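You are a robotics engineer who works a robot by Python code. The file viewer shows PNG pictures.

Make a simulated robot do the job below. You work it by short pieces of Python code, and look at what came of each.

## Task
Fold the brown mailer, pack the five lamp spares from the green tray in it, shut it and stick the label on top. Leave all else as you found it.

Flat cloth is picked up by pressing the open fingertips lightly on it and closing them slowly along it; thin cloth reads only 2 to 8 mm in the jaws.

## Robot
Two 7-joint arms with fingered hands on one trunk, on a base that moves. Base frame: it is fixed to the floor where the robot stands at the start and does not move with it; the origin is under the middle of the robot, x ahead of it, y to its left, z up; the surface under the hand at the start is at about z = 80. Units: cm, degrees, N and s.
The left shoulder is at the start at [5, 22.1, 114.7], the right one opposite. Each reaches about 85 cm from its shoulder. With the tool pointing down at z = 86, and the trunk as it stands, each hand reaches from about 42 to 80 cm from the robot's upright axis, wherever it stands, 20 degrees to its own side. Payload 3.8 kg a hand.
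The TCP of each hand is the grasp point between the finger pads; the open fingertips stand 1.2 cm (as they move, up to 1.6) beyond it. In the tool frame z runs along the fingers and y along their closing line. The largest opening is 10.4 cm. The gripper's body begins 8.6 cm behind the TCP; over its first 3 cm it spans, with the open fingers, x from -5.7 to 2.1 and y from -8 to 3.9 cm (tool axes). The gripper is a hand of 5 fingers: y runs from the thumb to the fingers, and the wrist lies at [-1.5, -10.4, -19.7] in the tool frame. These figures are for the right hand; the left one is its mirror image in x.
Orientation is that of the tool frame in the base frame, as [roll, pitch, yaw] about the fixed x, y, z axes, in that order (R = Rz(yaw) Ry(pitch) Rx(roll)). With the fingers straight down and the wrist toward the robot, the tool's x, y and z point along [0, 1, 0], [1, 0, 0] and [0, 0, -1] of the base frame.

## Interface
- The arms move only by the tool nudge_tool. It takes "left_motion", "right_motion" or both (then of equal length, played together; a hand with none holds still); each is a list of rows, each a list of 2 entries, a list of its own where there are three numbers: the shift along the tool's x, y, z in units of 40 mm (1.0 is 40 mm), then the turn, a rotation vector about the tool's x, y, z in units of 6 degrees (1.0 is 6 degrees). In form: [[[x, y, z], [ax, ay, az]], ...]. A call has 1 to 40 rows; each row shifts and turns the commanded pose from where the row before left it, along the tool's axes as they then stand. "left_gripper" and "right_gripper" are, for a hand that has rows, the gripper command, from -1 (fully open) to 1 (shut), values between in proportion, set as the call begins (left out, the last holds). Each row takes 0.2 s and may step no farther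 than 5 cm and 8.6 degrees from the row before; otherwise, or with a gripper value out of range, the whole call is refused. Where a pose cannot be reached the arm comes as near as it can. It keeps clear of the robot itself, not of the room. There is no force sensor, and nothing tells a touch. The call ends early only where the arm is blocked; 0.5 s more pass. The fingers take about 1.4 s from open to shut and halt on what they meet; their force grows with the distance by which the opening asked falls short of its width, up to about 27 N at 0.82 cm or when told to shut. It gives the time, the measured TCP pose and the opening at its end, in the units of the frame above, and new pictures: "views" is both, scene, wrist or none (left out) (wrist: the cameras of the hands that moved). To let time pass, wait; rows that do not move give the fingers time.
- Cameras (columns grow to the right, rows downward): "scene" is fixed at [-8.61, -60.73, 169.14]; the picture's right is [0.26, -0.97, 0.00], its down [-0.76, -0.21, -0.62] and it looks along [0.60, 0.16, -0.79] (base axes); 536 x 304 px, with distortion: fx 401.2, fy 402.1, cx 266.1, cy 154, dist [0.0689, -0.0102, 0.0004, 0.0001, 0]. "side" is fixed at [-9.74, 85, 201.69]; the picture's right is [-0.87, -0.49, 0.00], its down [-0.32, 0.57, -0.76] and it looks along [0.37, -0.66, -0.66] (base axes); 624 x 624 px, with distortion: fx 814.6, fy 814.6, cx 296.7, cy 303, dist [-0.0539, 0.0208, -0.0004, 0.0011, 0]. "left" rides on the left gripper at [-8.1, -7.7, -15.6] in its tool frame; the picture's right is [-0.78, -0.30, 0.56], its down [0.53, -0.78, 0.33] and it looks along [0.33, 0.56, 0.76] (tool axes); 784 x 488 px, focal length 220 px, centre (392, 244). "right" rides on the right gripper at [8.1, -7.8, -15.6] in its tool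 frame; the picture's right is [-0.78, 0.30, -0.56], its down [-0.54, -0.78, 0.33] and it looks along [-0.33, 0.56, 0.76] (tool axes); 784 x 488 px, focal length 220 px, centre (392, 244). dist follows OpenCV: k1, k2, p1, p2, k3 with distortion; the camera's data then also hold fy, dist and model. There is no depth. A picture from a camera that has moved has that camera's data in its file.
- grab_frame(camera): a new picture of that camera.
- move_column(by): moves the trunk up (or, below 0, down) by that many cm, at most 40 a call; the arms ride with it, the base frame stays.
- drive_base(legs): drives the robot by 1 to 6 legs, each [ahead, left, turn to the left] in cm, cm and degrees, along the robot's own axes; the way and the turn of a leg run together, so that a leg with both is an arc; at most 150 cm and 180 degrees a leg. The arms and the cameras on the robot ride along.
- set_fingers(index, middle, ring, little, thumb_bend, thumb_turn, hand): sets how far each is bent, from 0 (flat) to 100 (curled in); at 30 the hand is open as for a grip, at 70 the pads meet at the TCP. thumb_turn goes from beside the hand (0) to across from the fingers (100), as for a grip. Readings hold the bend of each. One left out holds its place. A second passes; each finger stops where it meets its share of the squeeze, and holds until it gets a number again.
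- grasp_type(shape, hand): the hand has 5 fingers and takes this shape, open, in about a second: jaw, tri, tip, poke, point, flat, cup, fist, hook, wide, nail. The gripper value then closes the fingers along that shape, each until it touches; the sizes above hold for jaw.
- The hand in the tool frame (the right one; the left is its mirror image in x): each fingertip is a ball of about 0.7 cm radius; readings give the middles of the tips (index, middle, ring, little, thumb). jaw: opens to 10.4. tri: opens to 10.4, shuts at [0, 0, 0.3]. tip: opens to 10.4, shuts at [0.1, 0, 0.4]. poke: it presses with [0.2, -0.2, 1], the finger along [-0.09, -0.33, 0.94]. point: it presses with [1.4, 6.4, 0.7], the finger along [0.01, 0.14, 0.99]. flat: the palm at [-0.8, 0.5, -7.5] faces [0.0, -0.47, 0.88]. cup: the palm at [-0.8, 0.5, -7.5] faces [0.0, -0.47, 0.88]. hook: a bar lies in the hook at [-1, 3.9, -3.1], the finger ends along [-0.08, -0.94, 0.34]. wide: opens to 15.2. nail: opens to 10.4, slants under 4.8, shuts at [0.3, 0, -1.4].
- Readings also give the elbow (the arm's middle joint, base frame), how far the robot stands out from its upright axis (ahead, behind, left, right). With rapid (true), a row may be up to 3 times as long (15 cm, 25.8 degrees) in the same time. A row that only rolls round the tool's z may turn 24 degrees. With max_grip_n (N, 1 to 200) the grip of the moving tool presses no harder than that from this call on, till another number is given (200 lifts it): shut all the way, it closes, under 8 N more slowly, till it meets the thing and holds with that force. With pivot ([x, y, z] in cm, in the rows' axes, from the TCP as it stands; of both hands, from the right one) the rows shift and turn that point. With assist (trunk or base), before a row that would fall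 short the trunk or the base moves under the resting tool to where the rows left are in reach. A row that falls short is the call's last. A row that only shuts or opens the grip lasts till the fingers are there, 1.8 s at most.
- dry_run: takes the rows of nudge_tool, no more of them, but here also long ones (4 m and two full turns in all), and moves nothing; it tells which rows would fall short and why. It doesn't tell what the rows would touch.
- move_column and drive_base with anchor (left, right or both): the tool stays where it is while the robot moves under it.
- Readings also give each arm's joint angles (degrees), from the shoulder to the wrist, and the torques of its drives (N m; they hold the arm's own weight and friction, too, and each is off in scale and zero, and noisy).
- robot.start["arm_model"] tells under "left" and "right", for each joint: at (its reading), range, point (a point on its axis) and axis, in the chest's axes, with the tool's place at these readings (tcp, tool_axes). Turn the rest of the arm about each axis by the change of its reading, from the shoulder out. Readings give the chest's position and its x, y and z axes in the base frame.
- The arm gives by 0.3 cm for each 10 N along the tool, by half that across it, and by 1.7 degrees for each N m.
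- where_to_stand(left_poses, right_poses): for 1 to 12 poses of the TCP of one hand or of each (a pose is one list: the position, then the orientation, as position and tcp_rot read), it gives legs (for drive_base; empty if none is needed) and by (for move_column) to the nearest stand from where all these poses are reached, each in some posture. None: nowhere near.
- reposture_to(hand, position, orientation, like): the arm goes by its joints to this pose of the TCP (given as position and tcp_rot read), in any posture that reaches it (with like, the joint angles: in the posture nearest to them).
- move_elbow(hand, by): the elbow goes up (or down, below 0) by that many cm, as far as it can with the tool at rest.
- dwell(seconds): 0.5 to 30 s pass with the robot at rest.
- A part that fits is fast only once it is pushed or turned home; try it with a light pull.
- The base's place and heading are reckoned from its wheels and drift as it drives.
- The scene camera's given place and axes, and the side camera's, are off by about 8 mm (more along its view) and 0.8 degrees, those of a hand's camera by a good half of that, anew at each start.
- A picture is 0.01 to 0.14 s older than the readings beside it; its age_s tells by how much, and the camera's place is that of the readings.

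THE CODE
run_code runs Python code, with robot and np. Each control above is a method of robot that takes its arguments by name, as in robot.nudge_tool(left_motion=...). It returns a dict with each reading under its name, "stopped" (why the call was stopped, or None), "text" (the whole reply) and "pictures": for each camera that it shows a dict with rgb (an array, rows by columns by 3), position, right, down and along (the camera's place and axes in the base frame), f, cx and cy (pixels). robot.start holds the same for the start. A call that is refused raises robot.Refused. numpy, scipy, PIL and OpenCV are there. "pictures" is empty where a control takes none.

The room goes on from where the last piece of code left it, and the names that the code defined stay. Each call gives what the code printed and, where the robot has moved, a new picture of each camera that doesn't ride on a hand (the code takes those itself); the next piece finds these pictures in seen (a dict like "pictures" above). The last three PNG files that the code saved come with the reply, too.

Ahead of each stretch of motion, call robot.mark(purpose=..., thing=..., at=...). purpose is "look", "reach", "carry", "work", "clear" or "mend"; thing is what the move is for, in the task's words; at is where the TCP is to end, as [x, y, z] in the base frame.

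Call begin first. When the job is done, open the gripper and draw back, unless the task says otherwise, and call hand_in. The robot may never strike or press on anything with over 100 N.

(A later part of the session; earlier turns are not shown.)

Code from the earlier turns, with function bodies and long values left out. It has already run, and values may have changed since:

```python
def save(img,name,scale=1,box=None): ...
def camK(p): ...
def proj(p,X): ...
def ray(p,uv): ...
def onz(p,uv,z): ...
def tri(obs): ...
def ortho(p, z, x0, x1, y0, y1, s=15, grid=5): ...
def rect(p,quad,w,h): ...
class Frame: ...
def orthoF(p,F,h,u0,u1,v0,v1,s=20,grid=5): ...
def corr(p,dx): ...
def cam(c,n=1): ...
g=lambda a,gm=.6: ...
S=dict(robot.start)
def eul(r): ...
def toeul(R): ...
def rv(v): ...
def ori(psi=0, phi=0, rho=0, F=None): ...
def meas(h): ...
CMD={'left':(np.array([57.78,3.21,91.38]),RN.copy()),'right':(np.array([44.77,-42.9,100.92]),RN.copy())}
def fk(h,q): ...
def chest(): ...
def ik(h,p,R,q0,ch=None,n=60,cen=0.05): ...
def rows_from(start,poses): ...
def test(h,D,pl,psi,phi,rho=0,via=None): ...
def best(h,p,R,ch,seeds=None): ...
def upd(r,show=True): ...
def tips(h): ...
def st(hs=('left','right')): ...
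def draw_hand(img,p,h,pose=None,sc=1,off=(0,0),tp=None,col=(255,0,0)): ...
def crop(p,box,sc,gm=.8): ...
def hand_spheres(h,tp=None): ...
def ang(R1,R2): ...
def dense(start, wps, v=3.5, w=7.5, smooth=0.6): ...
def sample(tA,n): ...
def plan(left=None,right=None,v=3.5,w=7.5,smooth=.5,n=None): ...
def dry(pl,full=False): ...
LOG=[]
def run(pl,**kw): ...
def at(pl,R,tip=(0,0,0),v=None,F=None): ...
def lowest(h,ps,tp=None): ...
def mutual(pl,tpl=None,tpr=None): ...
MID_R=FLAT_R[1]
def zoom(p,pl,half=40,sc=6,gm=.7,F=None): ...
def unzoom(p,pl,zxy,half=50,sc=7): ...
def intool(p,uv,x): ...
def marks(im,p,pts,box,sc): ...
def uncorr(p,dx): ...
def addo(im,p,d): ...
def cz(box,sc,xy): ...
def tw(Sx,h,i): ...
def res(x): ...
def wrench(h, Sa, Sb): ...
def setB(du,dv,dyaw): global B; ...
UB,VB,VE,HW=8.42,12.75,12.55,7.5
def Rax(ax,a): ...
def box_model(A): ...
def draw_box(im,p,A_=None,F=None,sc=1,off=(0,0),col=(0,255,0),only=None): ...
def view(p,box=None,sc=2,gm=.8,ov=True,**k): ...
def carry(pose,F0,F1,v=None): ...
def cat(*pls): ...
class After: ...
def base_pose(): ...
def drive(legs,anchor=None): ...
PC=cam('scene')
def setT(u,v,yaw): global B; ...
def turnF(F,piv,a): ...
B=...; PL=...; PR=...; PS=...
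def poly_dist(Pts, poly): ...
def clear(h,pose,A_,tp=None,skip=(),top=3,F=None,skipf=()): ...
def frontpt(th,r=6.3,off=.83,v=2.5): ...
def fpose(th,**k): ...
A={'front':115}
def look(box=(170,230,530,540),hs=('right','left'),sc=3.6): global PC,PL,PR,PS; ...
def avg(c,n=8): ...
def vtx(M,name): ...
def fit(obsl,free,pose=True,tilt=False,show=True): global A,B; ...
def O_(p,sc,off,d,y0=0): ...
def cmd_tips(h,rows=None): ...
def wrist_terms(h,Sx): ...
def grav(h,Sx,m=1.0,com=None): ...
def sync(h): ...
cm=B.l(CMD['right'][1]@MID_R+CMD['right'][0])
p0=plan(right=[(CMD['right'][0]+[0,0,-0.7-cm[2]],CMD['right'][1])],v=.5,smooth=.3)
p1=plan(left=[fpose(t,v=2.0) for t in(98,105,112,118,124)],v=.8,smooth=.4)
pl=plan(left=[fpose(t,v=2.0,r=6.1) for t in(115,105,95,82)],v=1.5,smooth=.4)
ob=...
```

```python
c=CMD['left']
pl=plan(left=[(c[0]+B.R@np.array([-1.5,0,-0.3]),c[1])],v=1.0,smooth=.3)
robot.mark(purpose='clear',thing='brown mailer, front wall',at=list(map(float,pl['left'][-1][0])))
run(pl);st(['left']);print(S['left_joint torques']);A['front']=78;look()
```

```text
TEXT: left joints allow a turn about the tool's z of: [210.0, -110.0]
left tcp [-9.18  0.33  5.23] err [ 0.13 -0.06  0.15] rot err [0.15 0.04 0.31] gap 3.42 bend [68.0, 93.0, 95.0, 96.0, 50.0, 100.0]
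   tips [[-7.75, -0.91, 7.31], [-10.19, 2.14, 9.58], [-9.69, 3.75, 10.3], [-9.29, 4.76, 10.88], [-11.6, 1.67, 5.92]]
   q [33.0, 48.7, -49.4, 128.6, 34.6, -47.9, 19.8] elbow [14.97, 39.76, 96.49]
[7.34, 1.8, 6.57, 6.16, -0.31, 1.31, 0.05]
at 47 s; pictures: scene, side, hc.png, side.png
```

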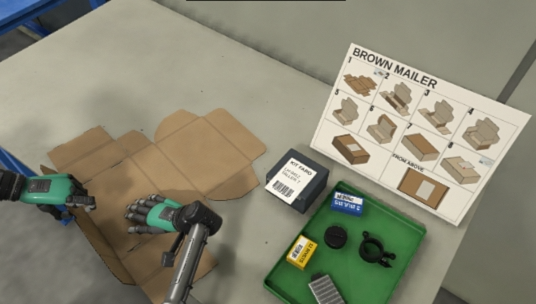

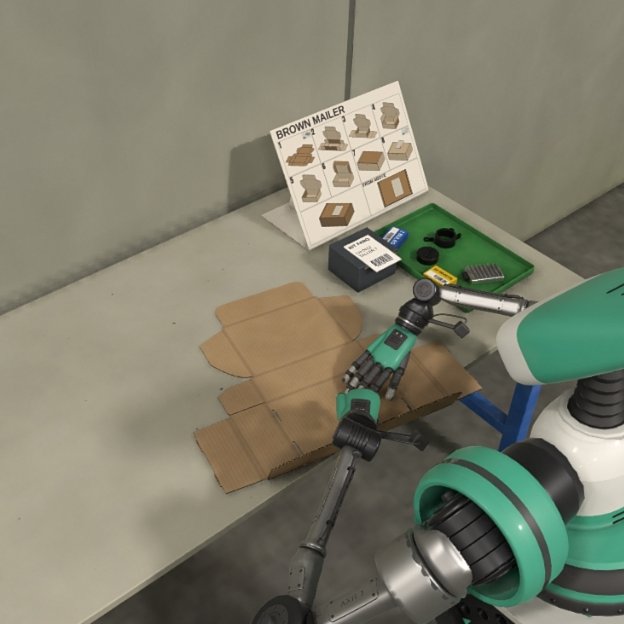

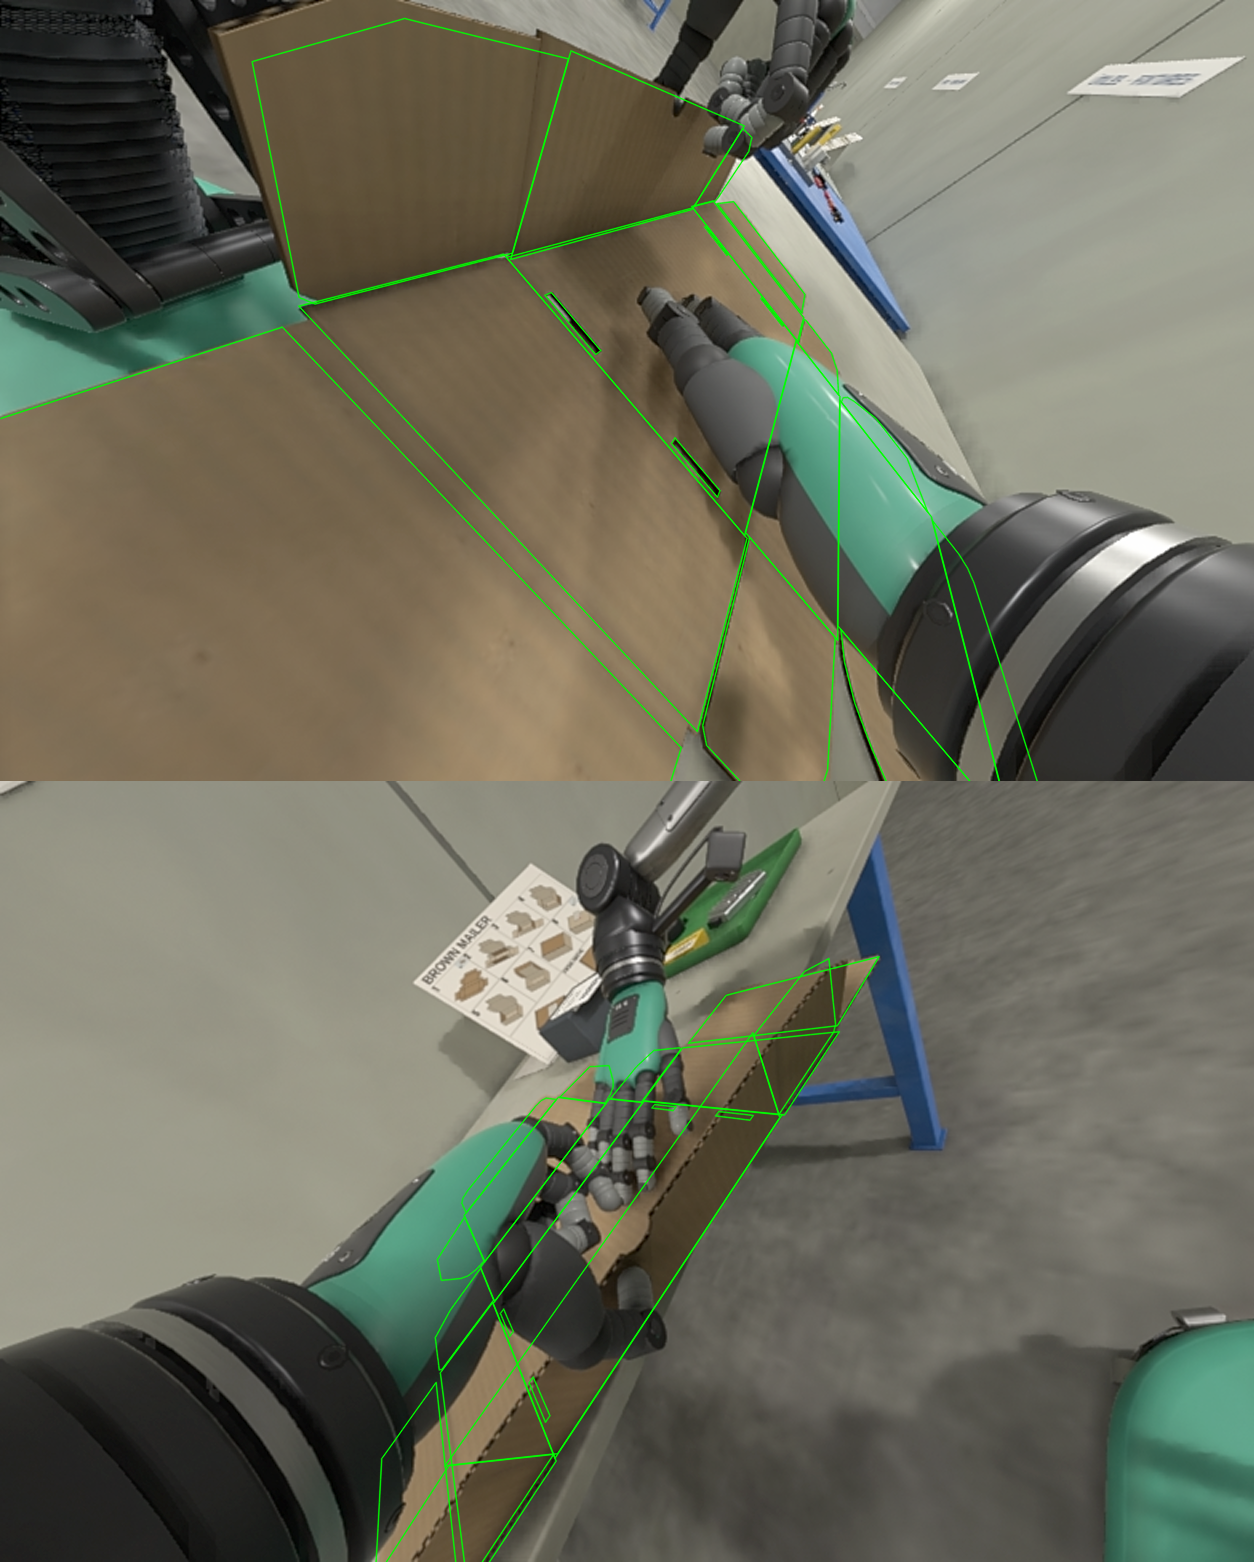

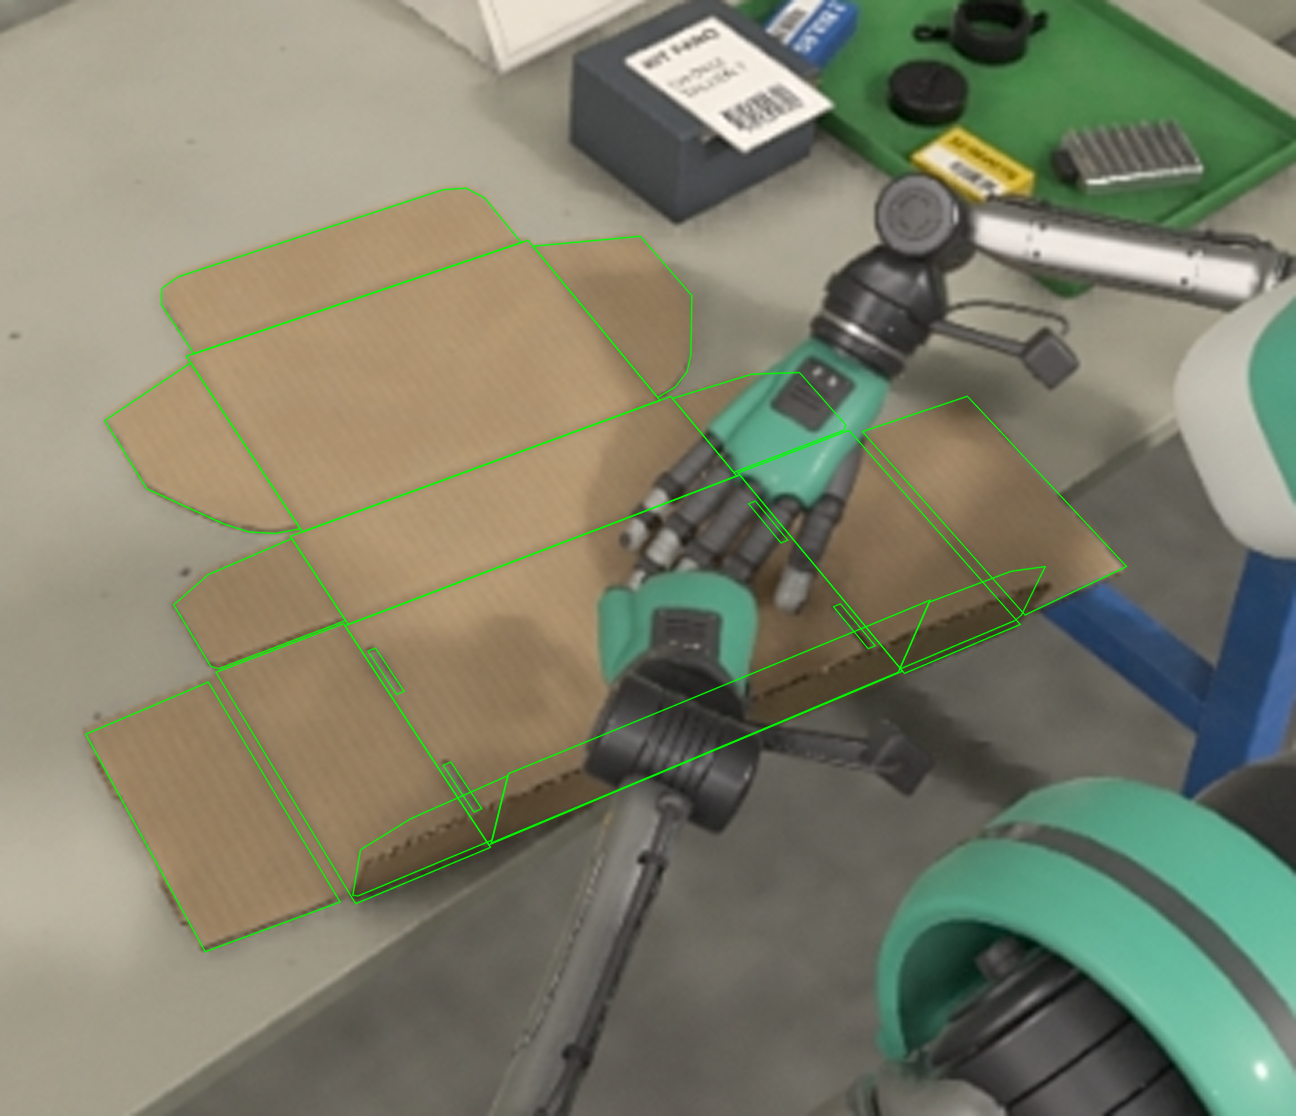

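```python
ob=O_(PR,1.6,(0,0),[(('eFR',3),(223,37)),(('front',3),(541,32)),(('slot-1R',1),(548,294)),(('slot-1R',0),(598,351)),(('slot1R',0),(674,440)),(('slot1R',1),(718,494))])
fit(ob,['front'],pose=False)
pl=plan(left=[fpose(t,v=2.0,r=6.2,off=1.05) for t in(62,54,46)],v=1.0,smooth=.3)
robot.mark(purpose='clear',thing='brown mailer, front wall',at=list(map(float,pl['left'][-1][0])))
run(pl);st(['left']);print(S['left_joint torques']);A['front']=60;look()
```

```text
box in T [-12.17  -0.51   0.  ] yaw -12.01 {'front': 70.5} resid [1.8 2.9 0.4 0.7 0.7 0.4]
TEXT: left joints allow a turn about the tool's z of: [280.0, -90.0]
left tcp [-11.     0.53   3.59] err [0.06 0.12 0.03] rot err [-0.15  0.13  0.15] gap 3.5 bend [68.0, 93.0, 95.0, 96.0, 48.0, 100.0]
   tips [[-9.81, -0.55, 5.91], [-12.44, 2.69, 7.65], [-12.0, 4.35, 8.29], [-11.66, 5.4, 8.83], [-13.45, 2.05, 3.98]]
   q [22.2, 52.7, -47.1, 130.5, 25.5, -34.2, 22.2] elbow [11.6, 42.71, 96.41]
[6.39, 2.77, 5.89, 6.89, -0.29, 1.29, 0.06]
at 48 s; pictures: scene, side, hc.png, side.png
```

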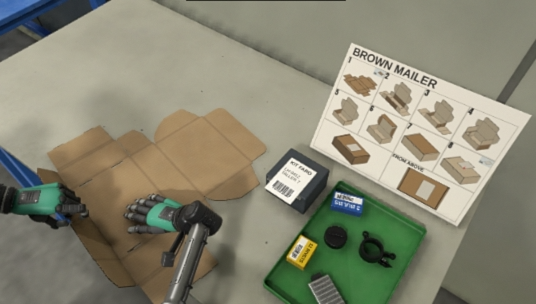

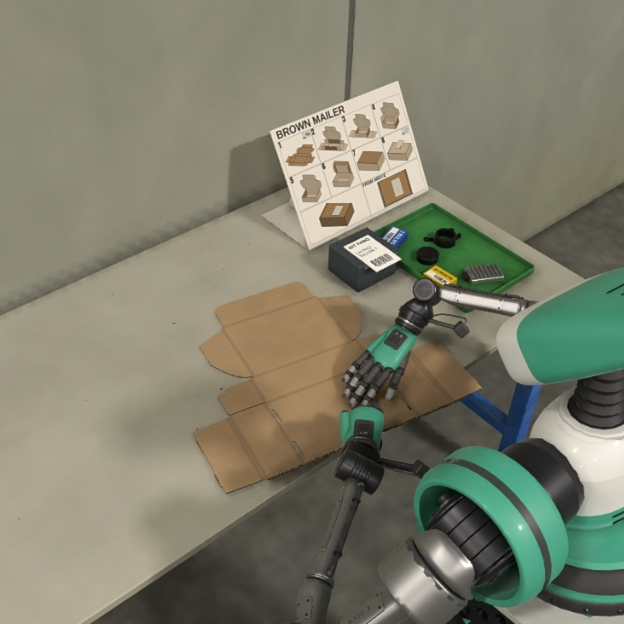

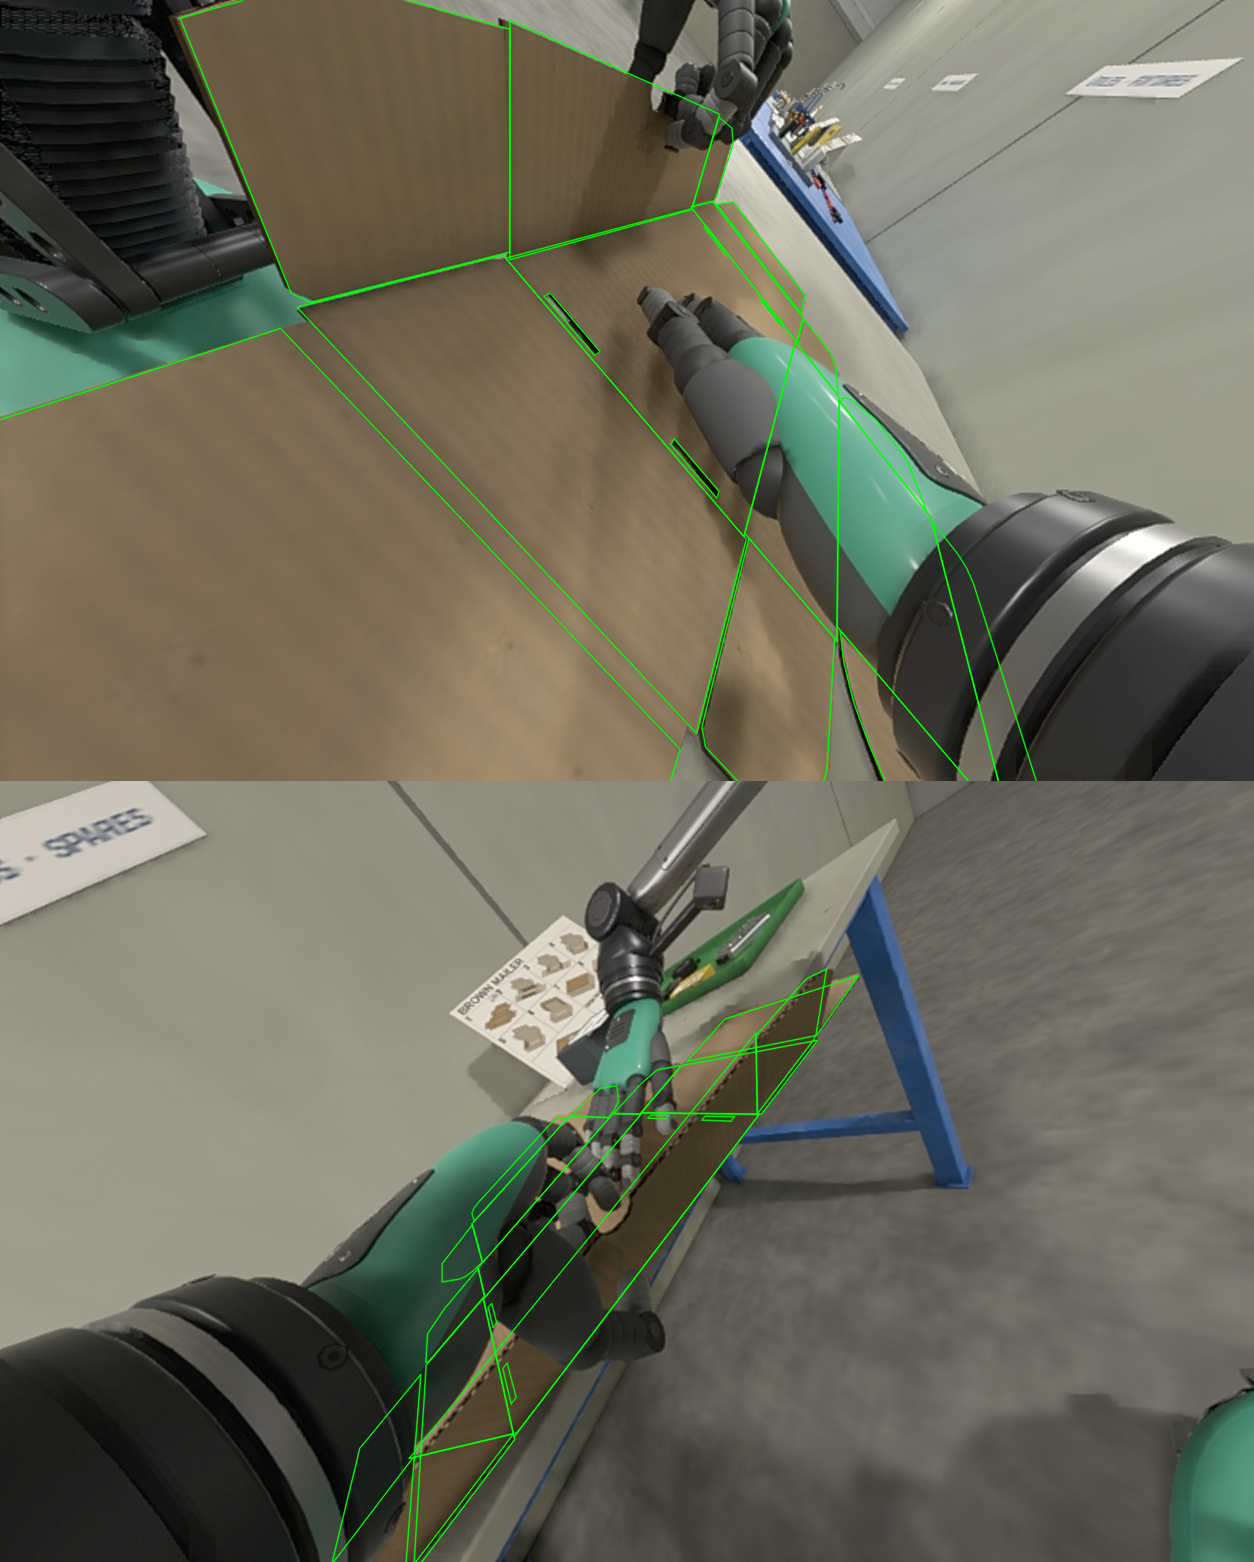

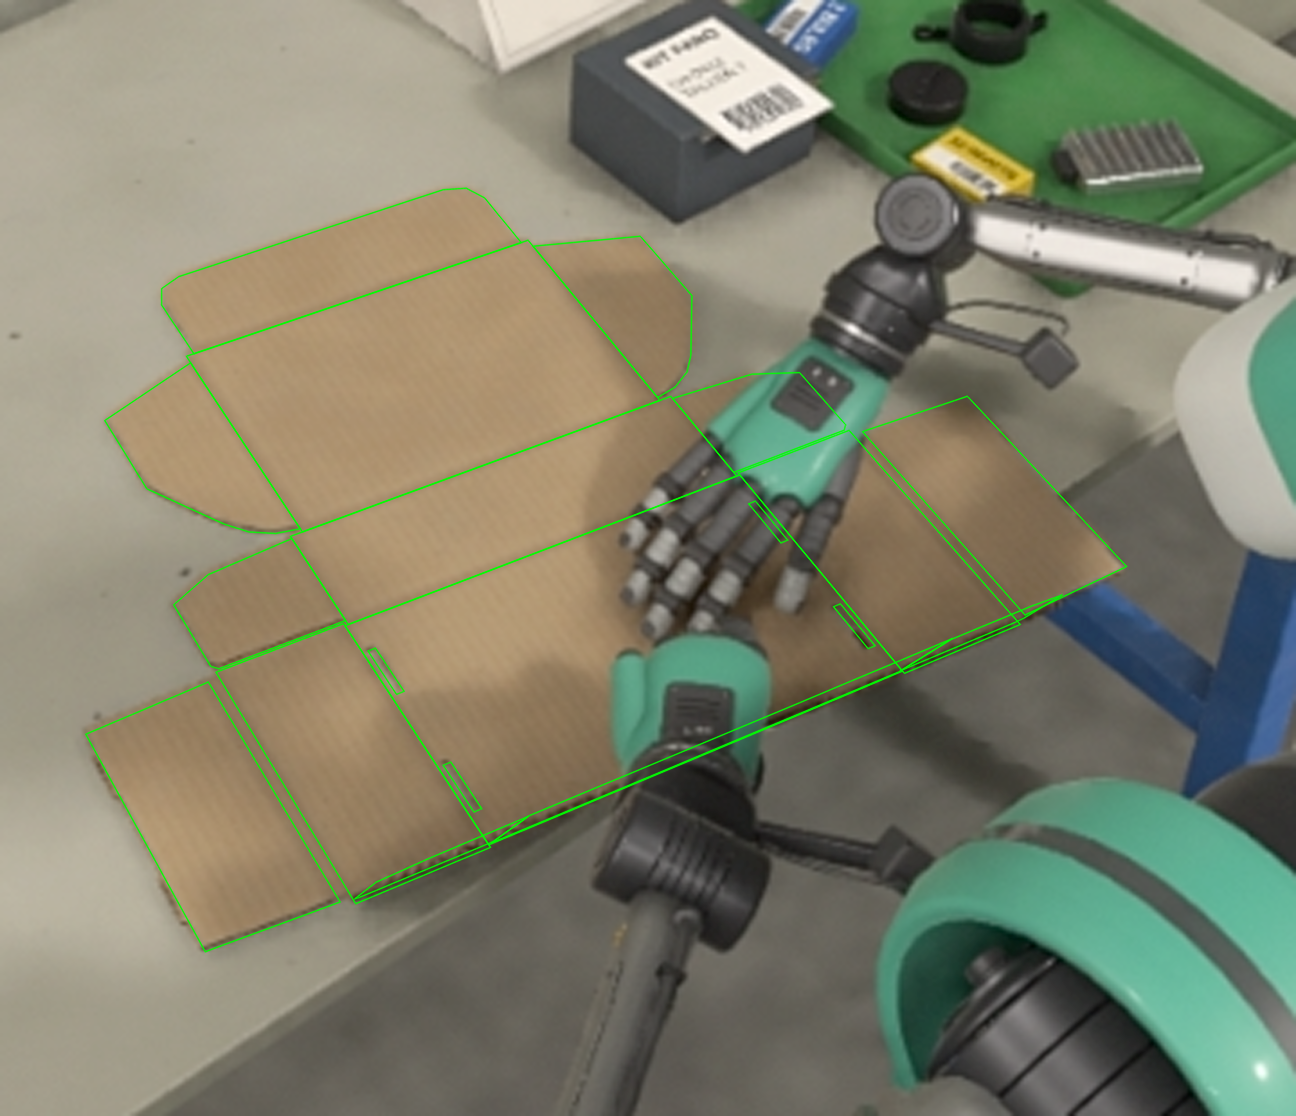

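```python
ob=O_(PR,1.6,(0,0),[(('eFR',3),(178,17)),(('front',3),(504,20))])
fit(ob,['front'],pose=False)
PR=cam('right',12)
save(np.hstack([zoom(PR,[-11.5,2,6],45,9,.6),zoom(PL,[-11.5,2,6],60,6.75,.5)]),'z.png')
save(zoom(PC,[-11.5,2,6],45,10,.6),'z2.png')
print(clear('left',meas('left'),A,top=5))
```

```text
box in T [-12.17  -0.51   0.  ] yaw -12.01 {'front': 59.0} resid [1.  1.6]
[(0.3, 'front', 'middle'), (1.0, 'front', 'ring'), (1.0, 'front', 'index'), (1.6, 'front', 'little'), (1.7, 'front', 'thumb')]
at 48 s; pictures: z.png, z2.png
```

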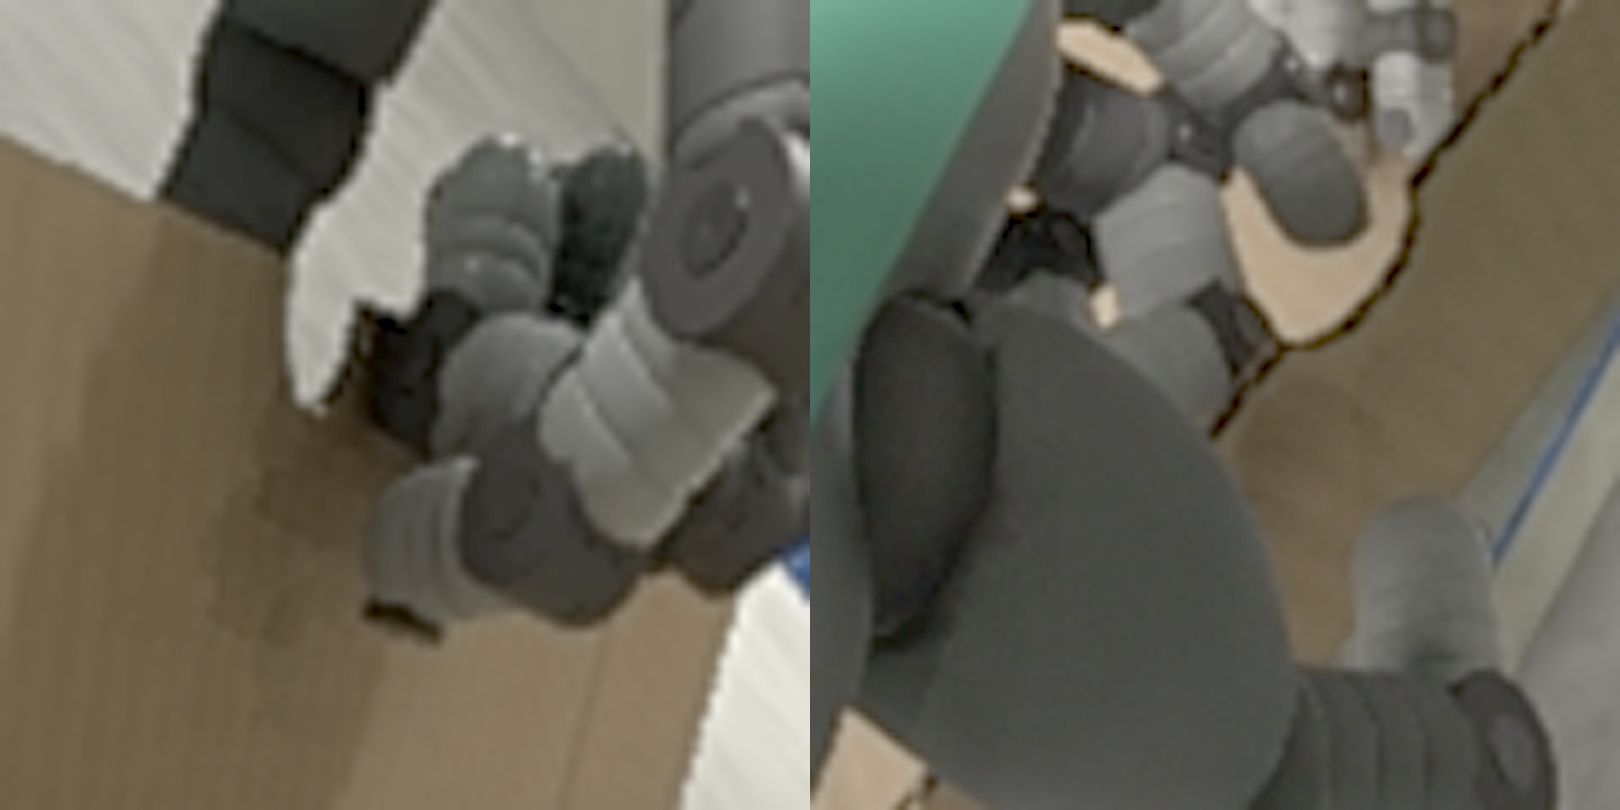

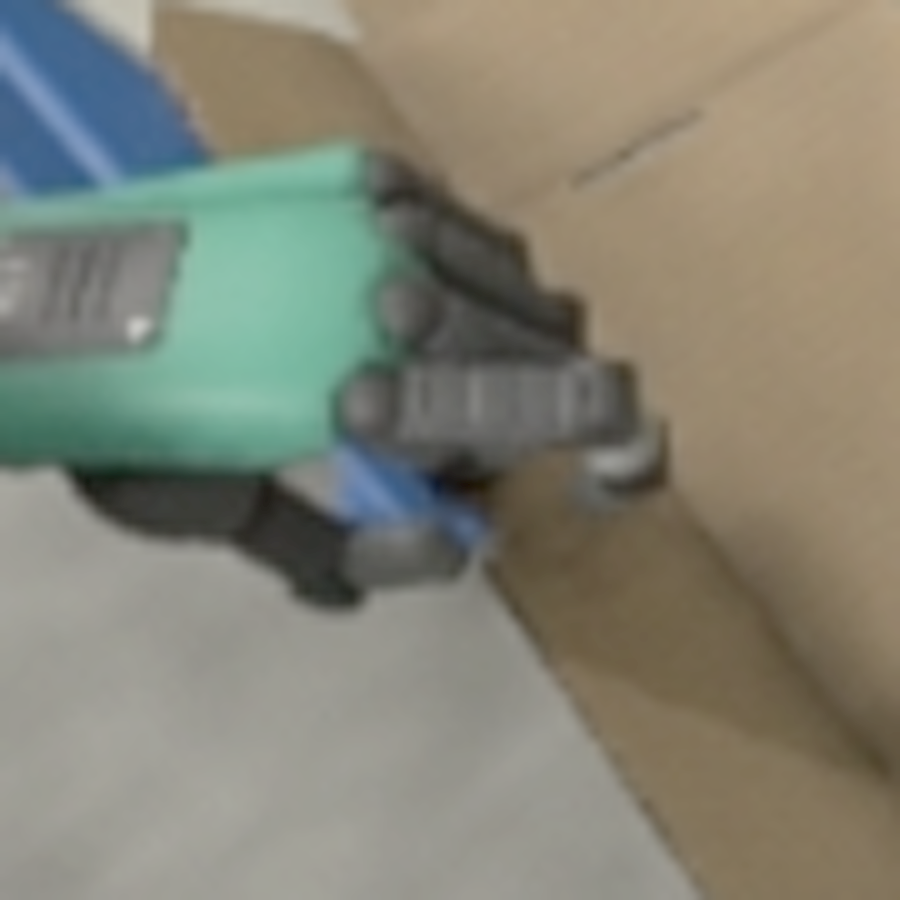

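```python
p1=plan(left=[fpose(t,v=2.0,r=6.4,off=1.0) for t in range(60,141,10)]+[fpose(144,v=2.0,r=6.4,off=1.0)],v=1.6,smooth=.45)
print(mutual(p1),clear('left',p1['left'][-1],{'front':142}))
if dry(p1):
    robot.mark(purpose='work',thing='brown mailer, front wall',at=list(map(float,p1['left'][-1][0])))
    run(p1);st(['left']);print(S['left_joint torques'],S['right_joint torques']);A['front']=142;PRo=cam('right',6);PLo=cam('left',2)
    a=view(PRo,sc=1.6)
    p2=plan(left=[fpose(t,v=2.0,r=6.6,off=1.05) for t in(130,115,100,85,72,64)],v=1.8,smooth=.45)
    robot.mark(purpose='clear',thing='brown mailer, front wall',at=list(map(float,p2['left'][-1][0])))
    run(p2);st(['left']);print(S['left_joint torques']);A['front']=75;look();save(a,'z.png')
```

```text
(4.6, 8, 'index', 'middle') [(0.2, 'front', 'thumb'), (1.9, 'front', 'index'), (2.7, 'front', 'middle')]
9 rows: every row is in reach
TEXT: left joints allow a turn about the tool's z of: [180.0, -110.0]
left tcp [-1.66  0.5   4.18] err [-0.11 -0.01  0.54] rot err [ 0.36 -0.01  0.15] gap 3.48 bend [68.0, 93.0, 95.0, 96.0, 48.0, 100.0]
   tips [[-0.02, -0.91, 5.98], [-2.16, 1.95, 8.75], [-1.56, 3.49, 9.53], [-1.09, 4.45, 10.15], [-4.08, 1.84, 5.35]]
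   q [47.3, 35.9, -53.4, 108.6, 45.2, -56.1, 10.1] elbow [19.2, 32.82, 96.47]
[8.9, 0.24, 7.06, 3.21, -1.32, 1.61, -0.03] [7.78, 4.48, -0.24, 1.17, -2.45, -0.51, -0.2]
TEXT: left joints allow a turn about the tool's z of: [220.0, -120.0]
left tcp [-9.76  0.68  5.29] err [0.09 0.26 0.18] rot err [ 0.01 -0.17  0.15] gap 3.38 bend [68.0, 93.0, 95.0, 96.0, 50.0, 100.0]
   tips [[-8.46, -0.48, 7.5], [-11.0, 2.67, 9.5], [-10.53, 4.31, 10.18], [-10.16, 5.33, 10.75], [-12.1, 2.24, 5.77]]
   q [28.7, 51.0, -47.7, 130.1, 32.2, -41.9, 19.9] elbow [13.89, 41.3, 96.74]
[6.67, 3.11, 6.63, 6.99, -0.26, 1.48, 0.04]
at 53 s; pictures: scene, side, hc.png, side.png, z.png
```

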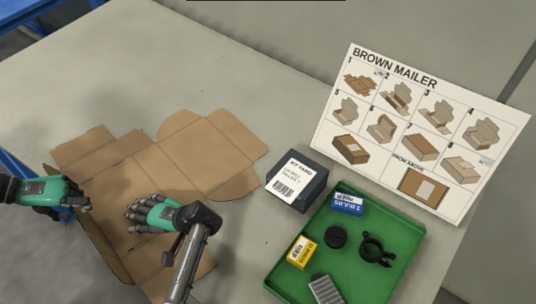

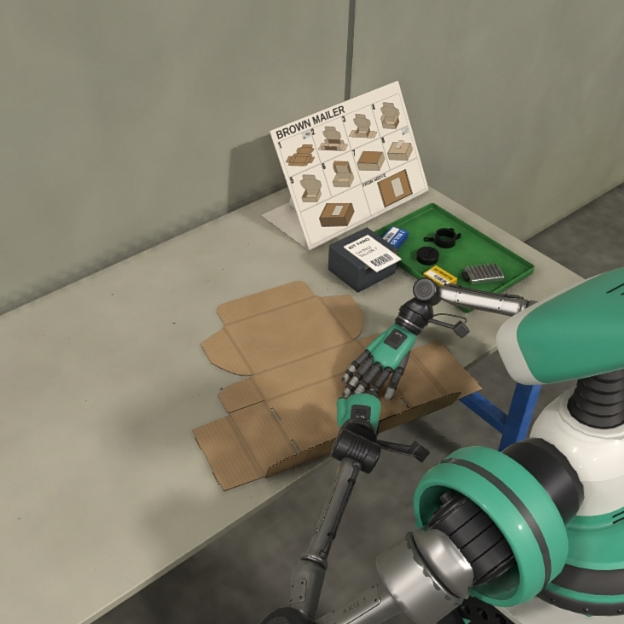

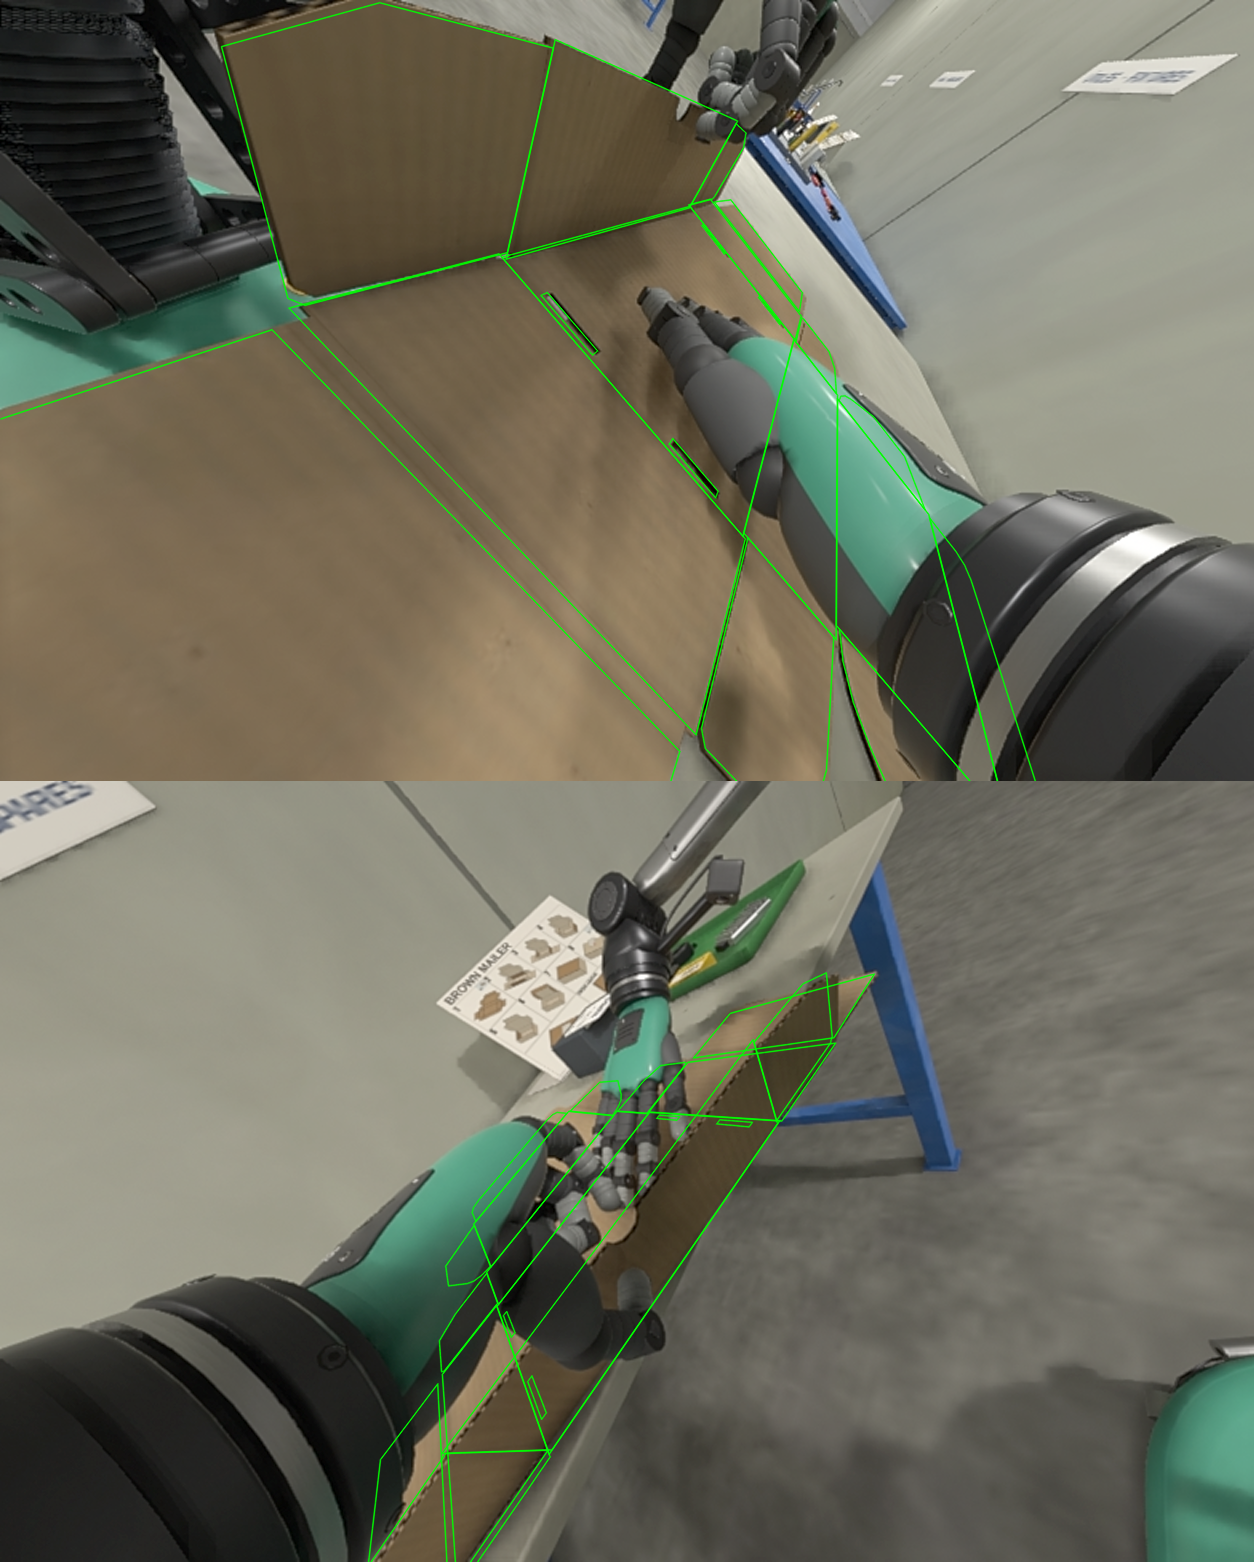

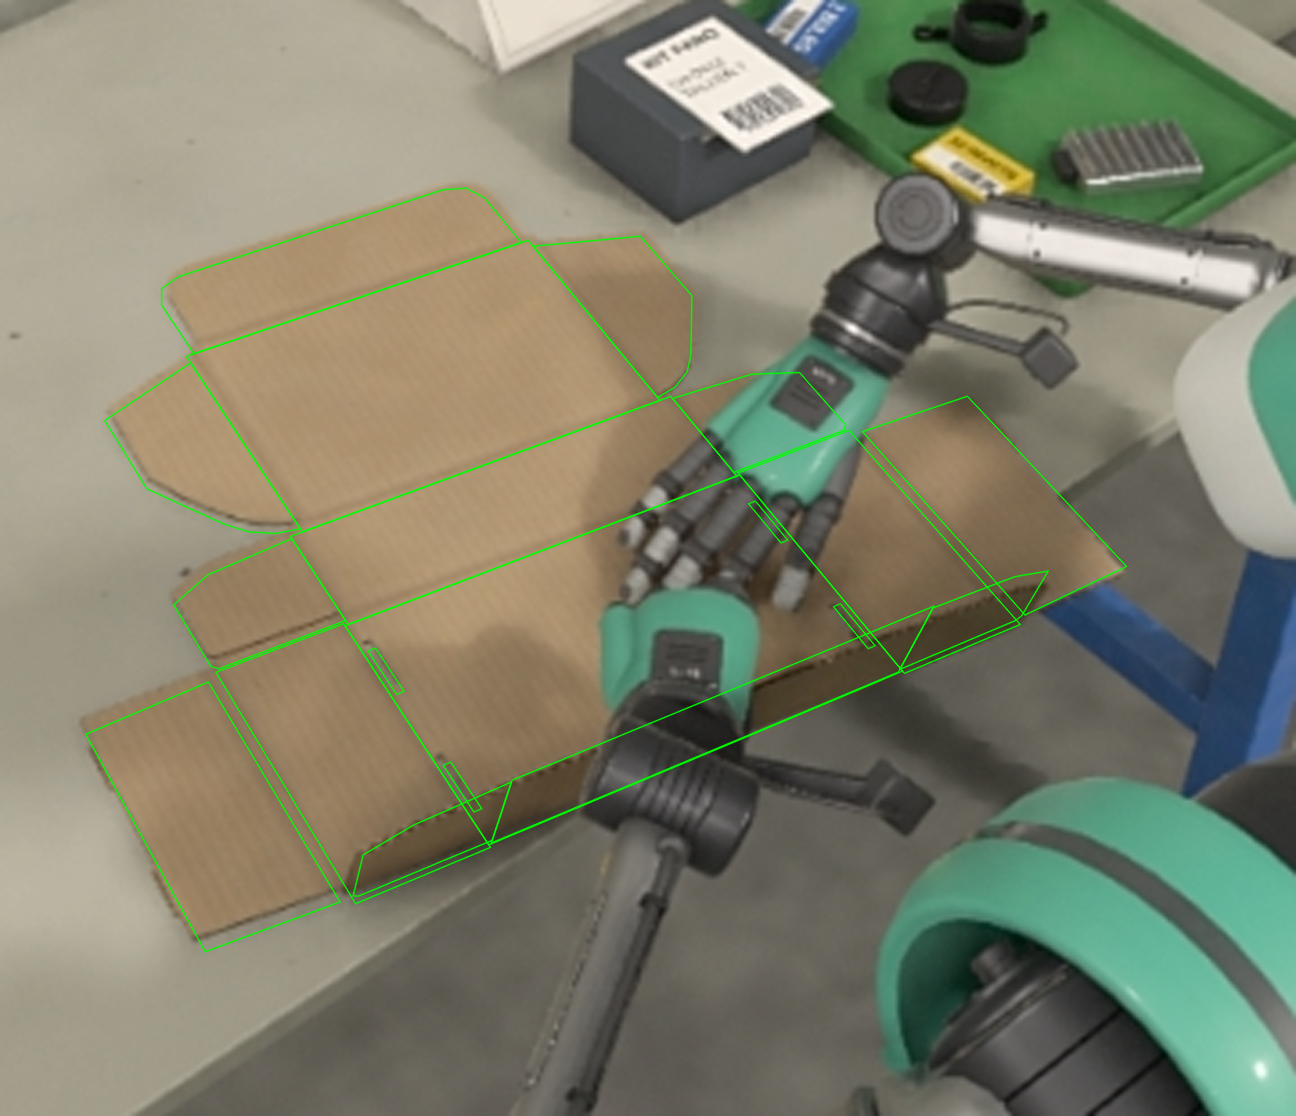

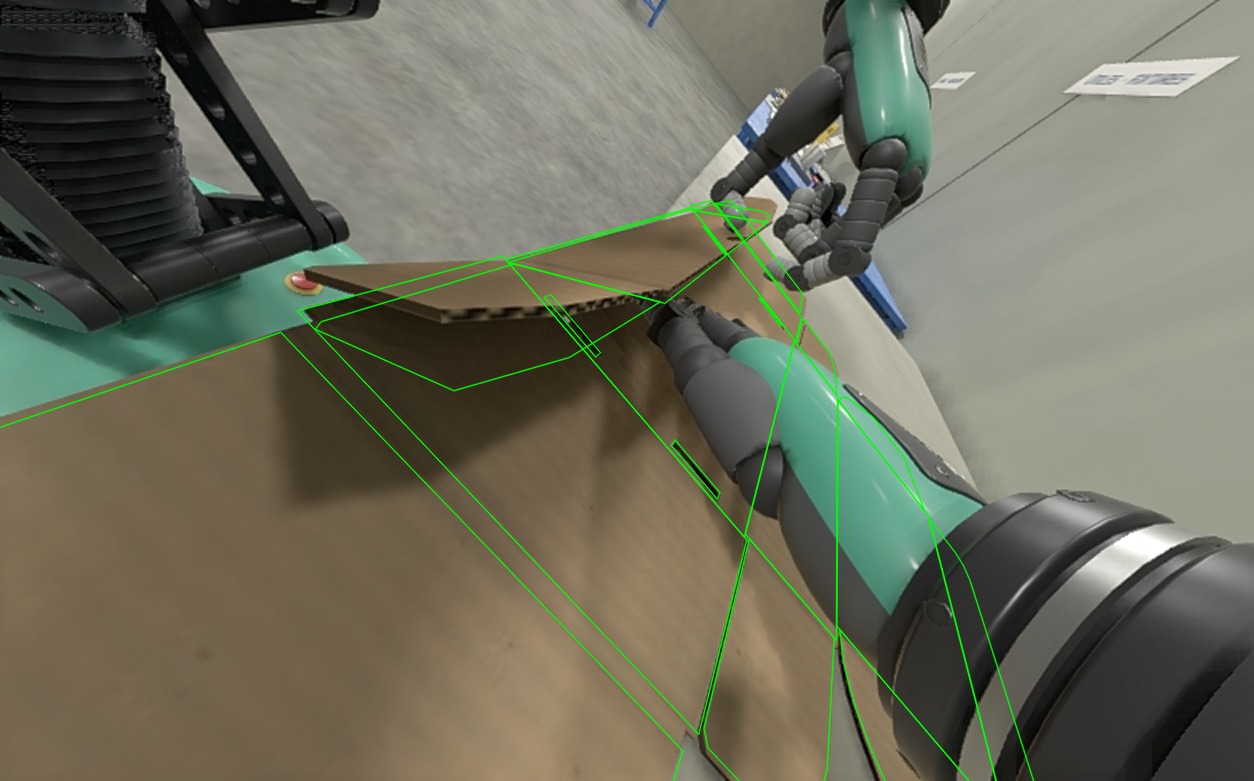

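```python
ob=O_(PR,1.6,(0,0),[(('eFR',3),(224,41)),(('front',3),(551,38)),(('slot-1R',1),(547,296)),(('slot-1R',0),(598,353))])
ob+=O_(PS,3.6,(170,230),[(('iL',2),(82,721)),(('iL',3),(199,938)),(('dL',5),(109,415)),(('dR',5),(645,238)),(('eFL',3),(360,853))])
fit(ob,['front','eFR']);A.pop('eFR')
JAW_R=np.array([[0.6,5.9,0.3],[-1.1,5.9,0.4],[-2.8,6,0],[-4.3,5.7,-1.9],[0,-6,0.2]]);SHUT_R=np.array([[0.6,0.7,0.4],[-1.1,0.7,0.4],[-2.7,0.8,0],[-4.2,1,-1.2],[0,-0.8,0.3]])
mir=lambda a:a*np.array([-1,1,1])
FLAT_R=np.array([[1.05,9.5,-2.25],[-1.1,10.6,-1.9],[-3.2,9.65,-2.25],[-5.4,7.45,-3.45],[4.1,5.7,-4.7]]);IDX_R=FLAT_R[0];MID_R=FLAT_R[1]
def wallpt(th,r,v): t=np.radians(th);return [-UB-r*np.cos(t),v,.1+r*np.sin(t)]
Rp=ori(0,16)
Rw=ori(72,0)
cR=CMD['right']
p1=plan(left=[(CMD['left'][0]+[0,0,3],CMD['left'][1],2),at(wallpt(74,9.5,-5),Rp)],
        right=[(cR[0]+[0,0,3.5],cR[1],1.8),at([6,-14,6],ori(90,2),IDX_R),at([17.5,-22,6.5],Rw,IDX_R)])
ok=dry(p1);print(mutual(p1))
for i in range(0,len(p1['left']),2): print(clear('left',p1['left'][i],A,top=1),clear('right',p1['right'][i],A,top=2))
```

```text
box in T [-11.86  -0.57   0.  ] yaw -12.84 {'front': 72.0, 'eFR': 0.4} resid [0.1 0.3 0.5 1.  0.8 1.2 1.  1.3 0.9]
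11 rows: every row is in reach
(8.8, 1, 'index', 'index')
[(1.1, 'front', 'index')] [(-0.7, 'base', 'middle'), (-0.7, 'base', 'ring')]
[(1.3, 'front', 'thumb')] [(1.8, 'base', 'middle'), (2.0, 'base', 'index')]
[(2.1, 'front', 'thumb')] [(3.6, 'base', 'middle'), (3.9, 'base', 'index')]
[(2.7, 'front', 'thumb')] [(4.9, 'eBR', 'middle'), (5.0, 'sR', 'middle')]
[(3.3, 'front', 'thumb')] [(5.4, 'eBR', 'middle'), (5.5, 'eBR', 'index')]
[(3.4, 'front', 'thumb')] [(6.6, 'eBR', 'index'), (6.9, 'dR', 'middle')]
at 53 s; pictures: scene, side
```

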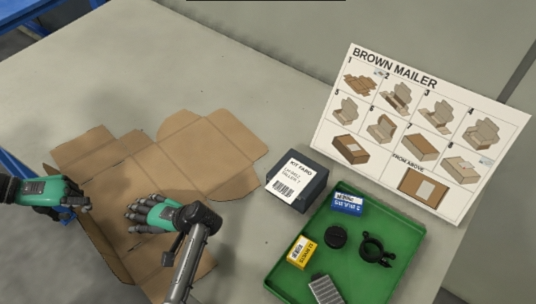

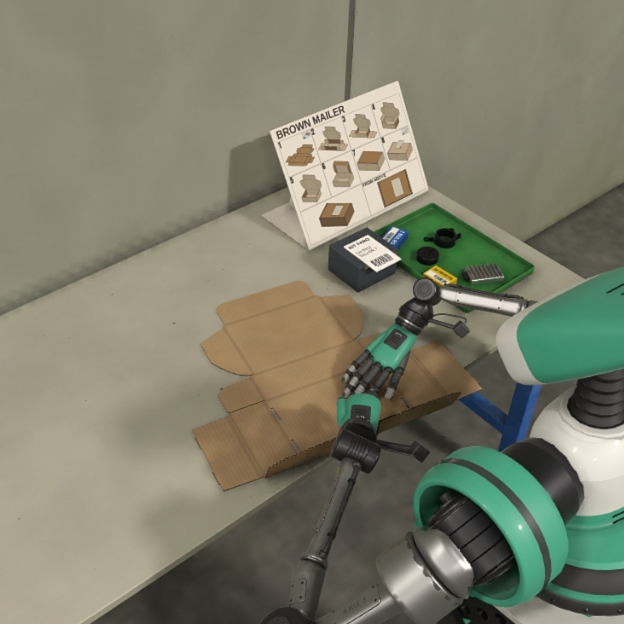

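```python
robot.mark(purpose='reach',thing='brown mailer, front wall and lid',at=list(map(float,p1['right'][-1][0])))
run(p1)
upd(robot.grasp_type(shape='jaw',hand='left'))
upd(robot.set_fingers(index=0,middle=95,ring=95,little=95,thumb_bend=70,thumb_turn=45,hand='right'))
st();print(S['right_fingertips'],S['left_fingertips']);look()
```

```text
TEXT: left joints allow a turn about the tool's z of: [260.0, -50.0] | right joints allow a turn about the tool's z of: [180.0, -30.0]
left tcp [-10.89  -4.84   9.06] err [ 0.15  0.16 -0.17] rot err [-0.   -0.   -0.13] gap 9.78 bend [30.0, 30.0, 30.0, 30.0, 34.0, 97.0]
   tips [[-5.23, -5.44, 10.47], [-5.09, -3.74, 10.29], [-5.2, -2.13, 10.57], [-5.95, -0.54, 12.49], [-16.52, -4.84, 7.27]]
   q [30.5, 20.7, -56.9, 133.5, -9.0, -91.6, 48.3] elbow [11.8, 27.86, 89.27]
right tcp [ 15.59 -31.32   4.19] err [ 0.03  0.04 -0.06] rot err [-0.13  0.25  0.17] gap 9.1 bend [0.0, 36.0, 41.0, 49.0, 84.0, 27.0]
   tips [[17.44, -21.81, 6.68], [18.14, -26.93, 3.22], [19.84, -28.25, 3.77], [21.98, -30.17, 5.15], [8.88, -28.15, 7.13]]
   q [69.4, 49.6, -58.0, 57.9, 102.0, -68.9, -62.7] elbow [-8.3, -42.42, 106.18]
[[1.16, 9.61, -2.52], [-1.09, 4.97, 0.95], [-3.11, 4.23, 0.39], [-5.73, 3.05, -0.99], [7.37, 0.95, -2.92]] [[-0.59, 5.83, 0.21], [1.11, 5.91, 0.41], [2.72, 5.88, 0.12], [4.31, 5.68, -1.94], [-0.02, -5.91, 0.17]]
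at 60 s; pictures: scene, side, hc.png, side.png
```

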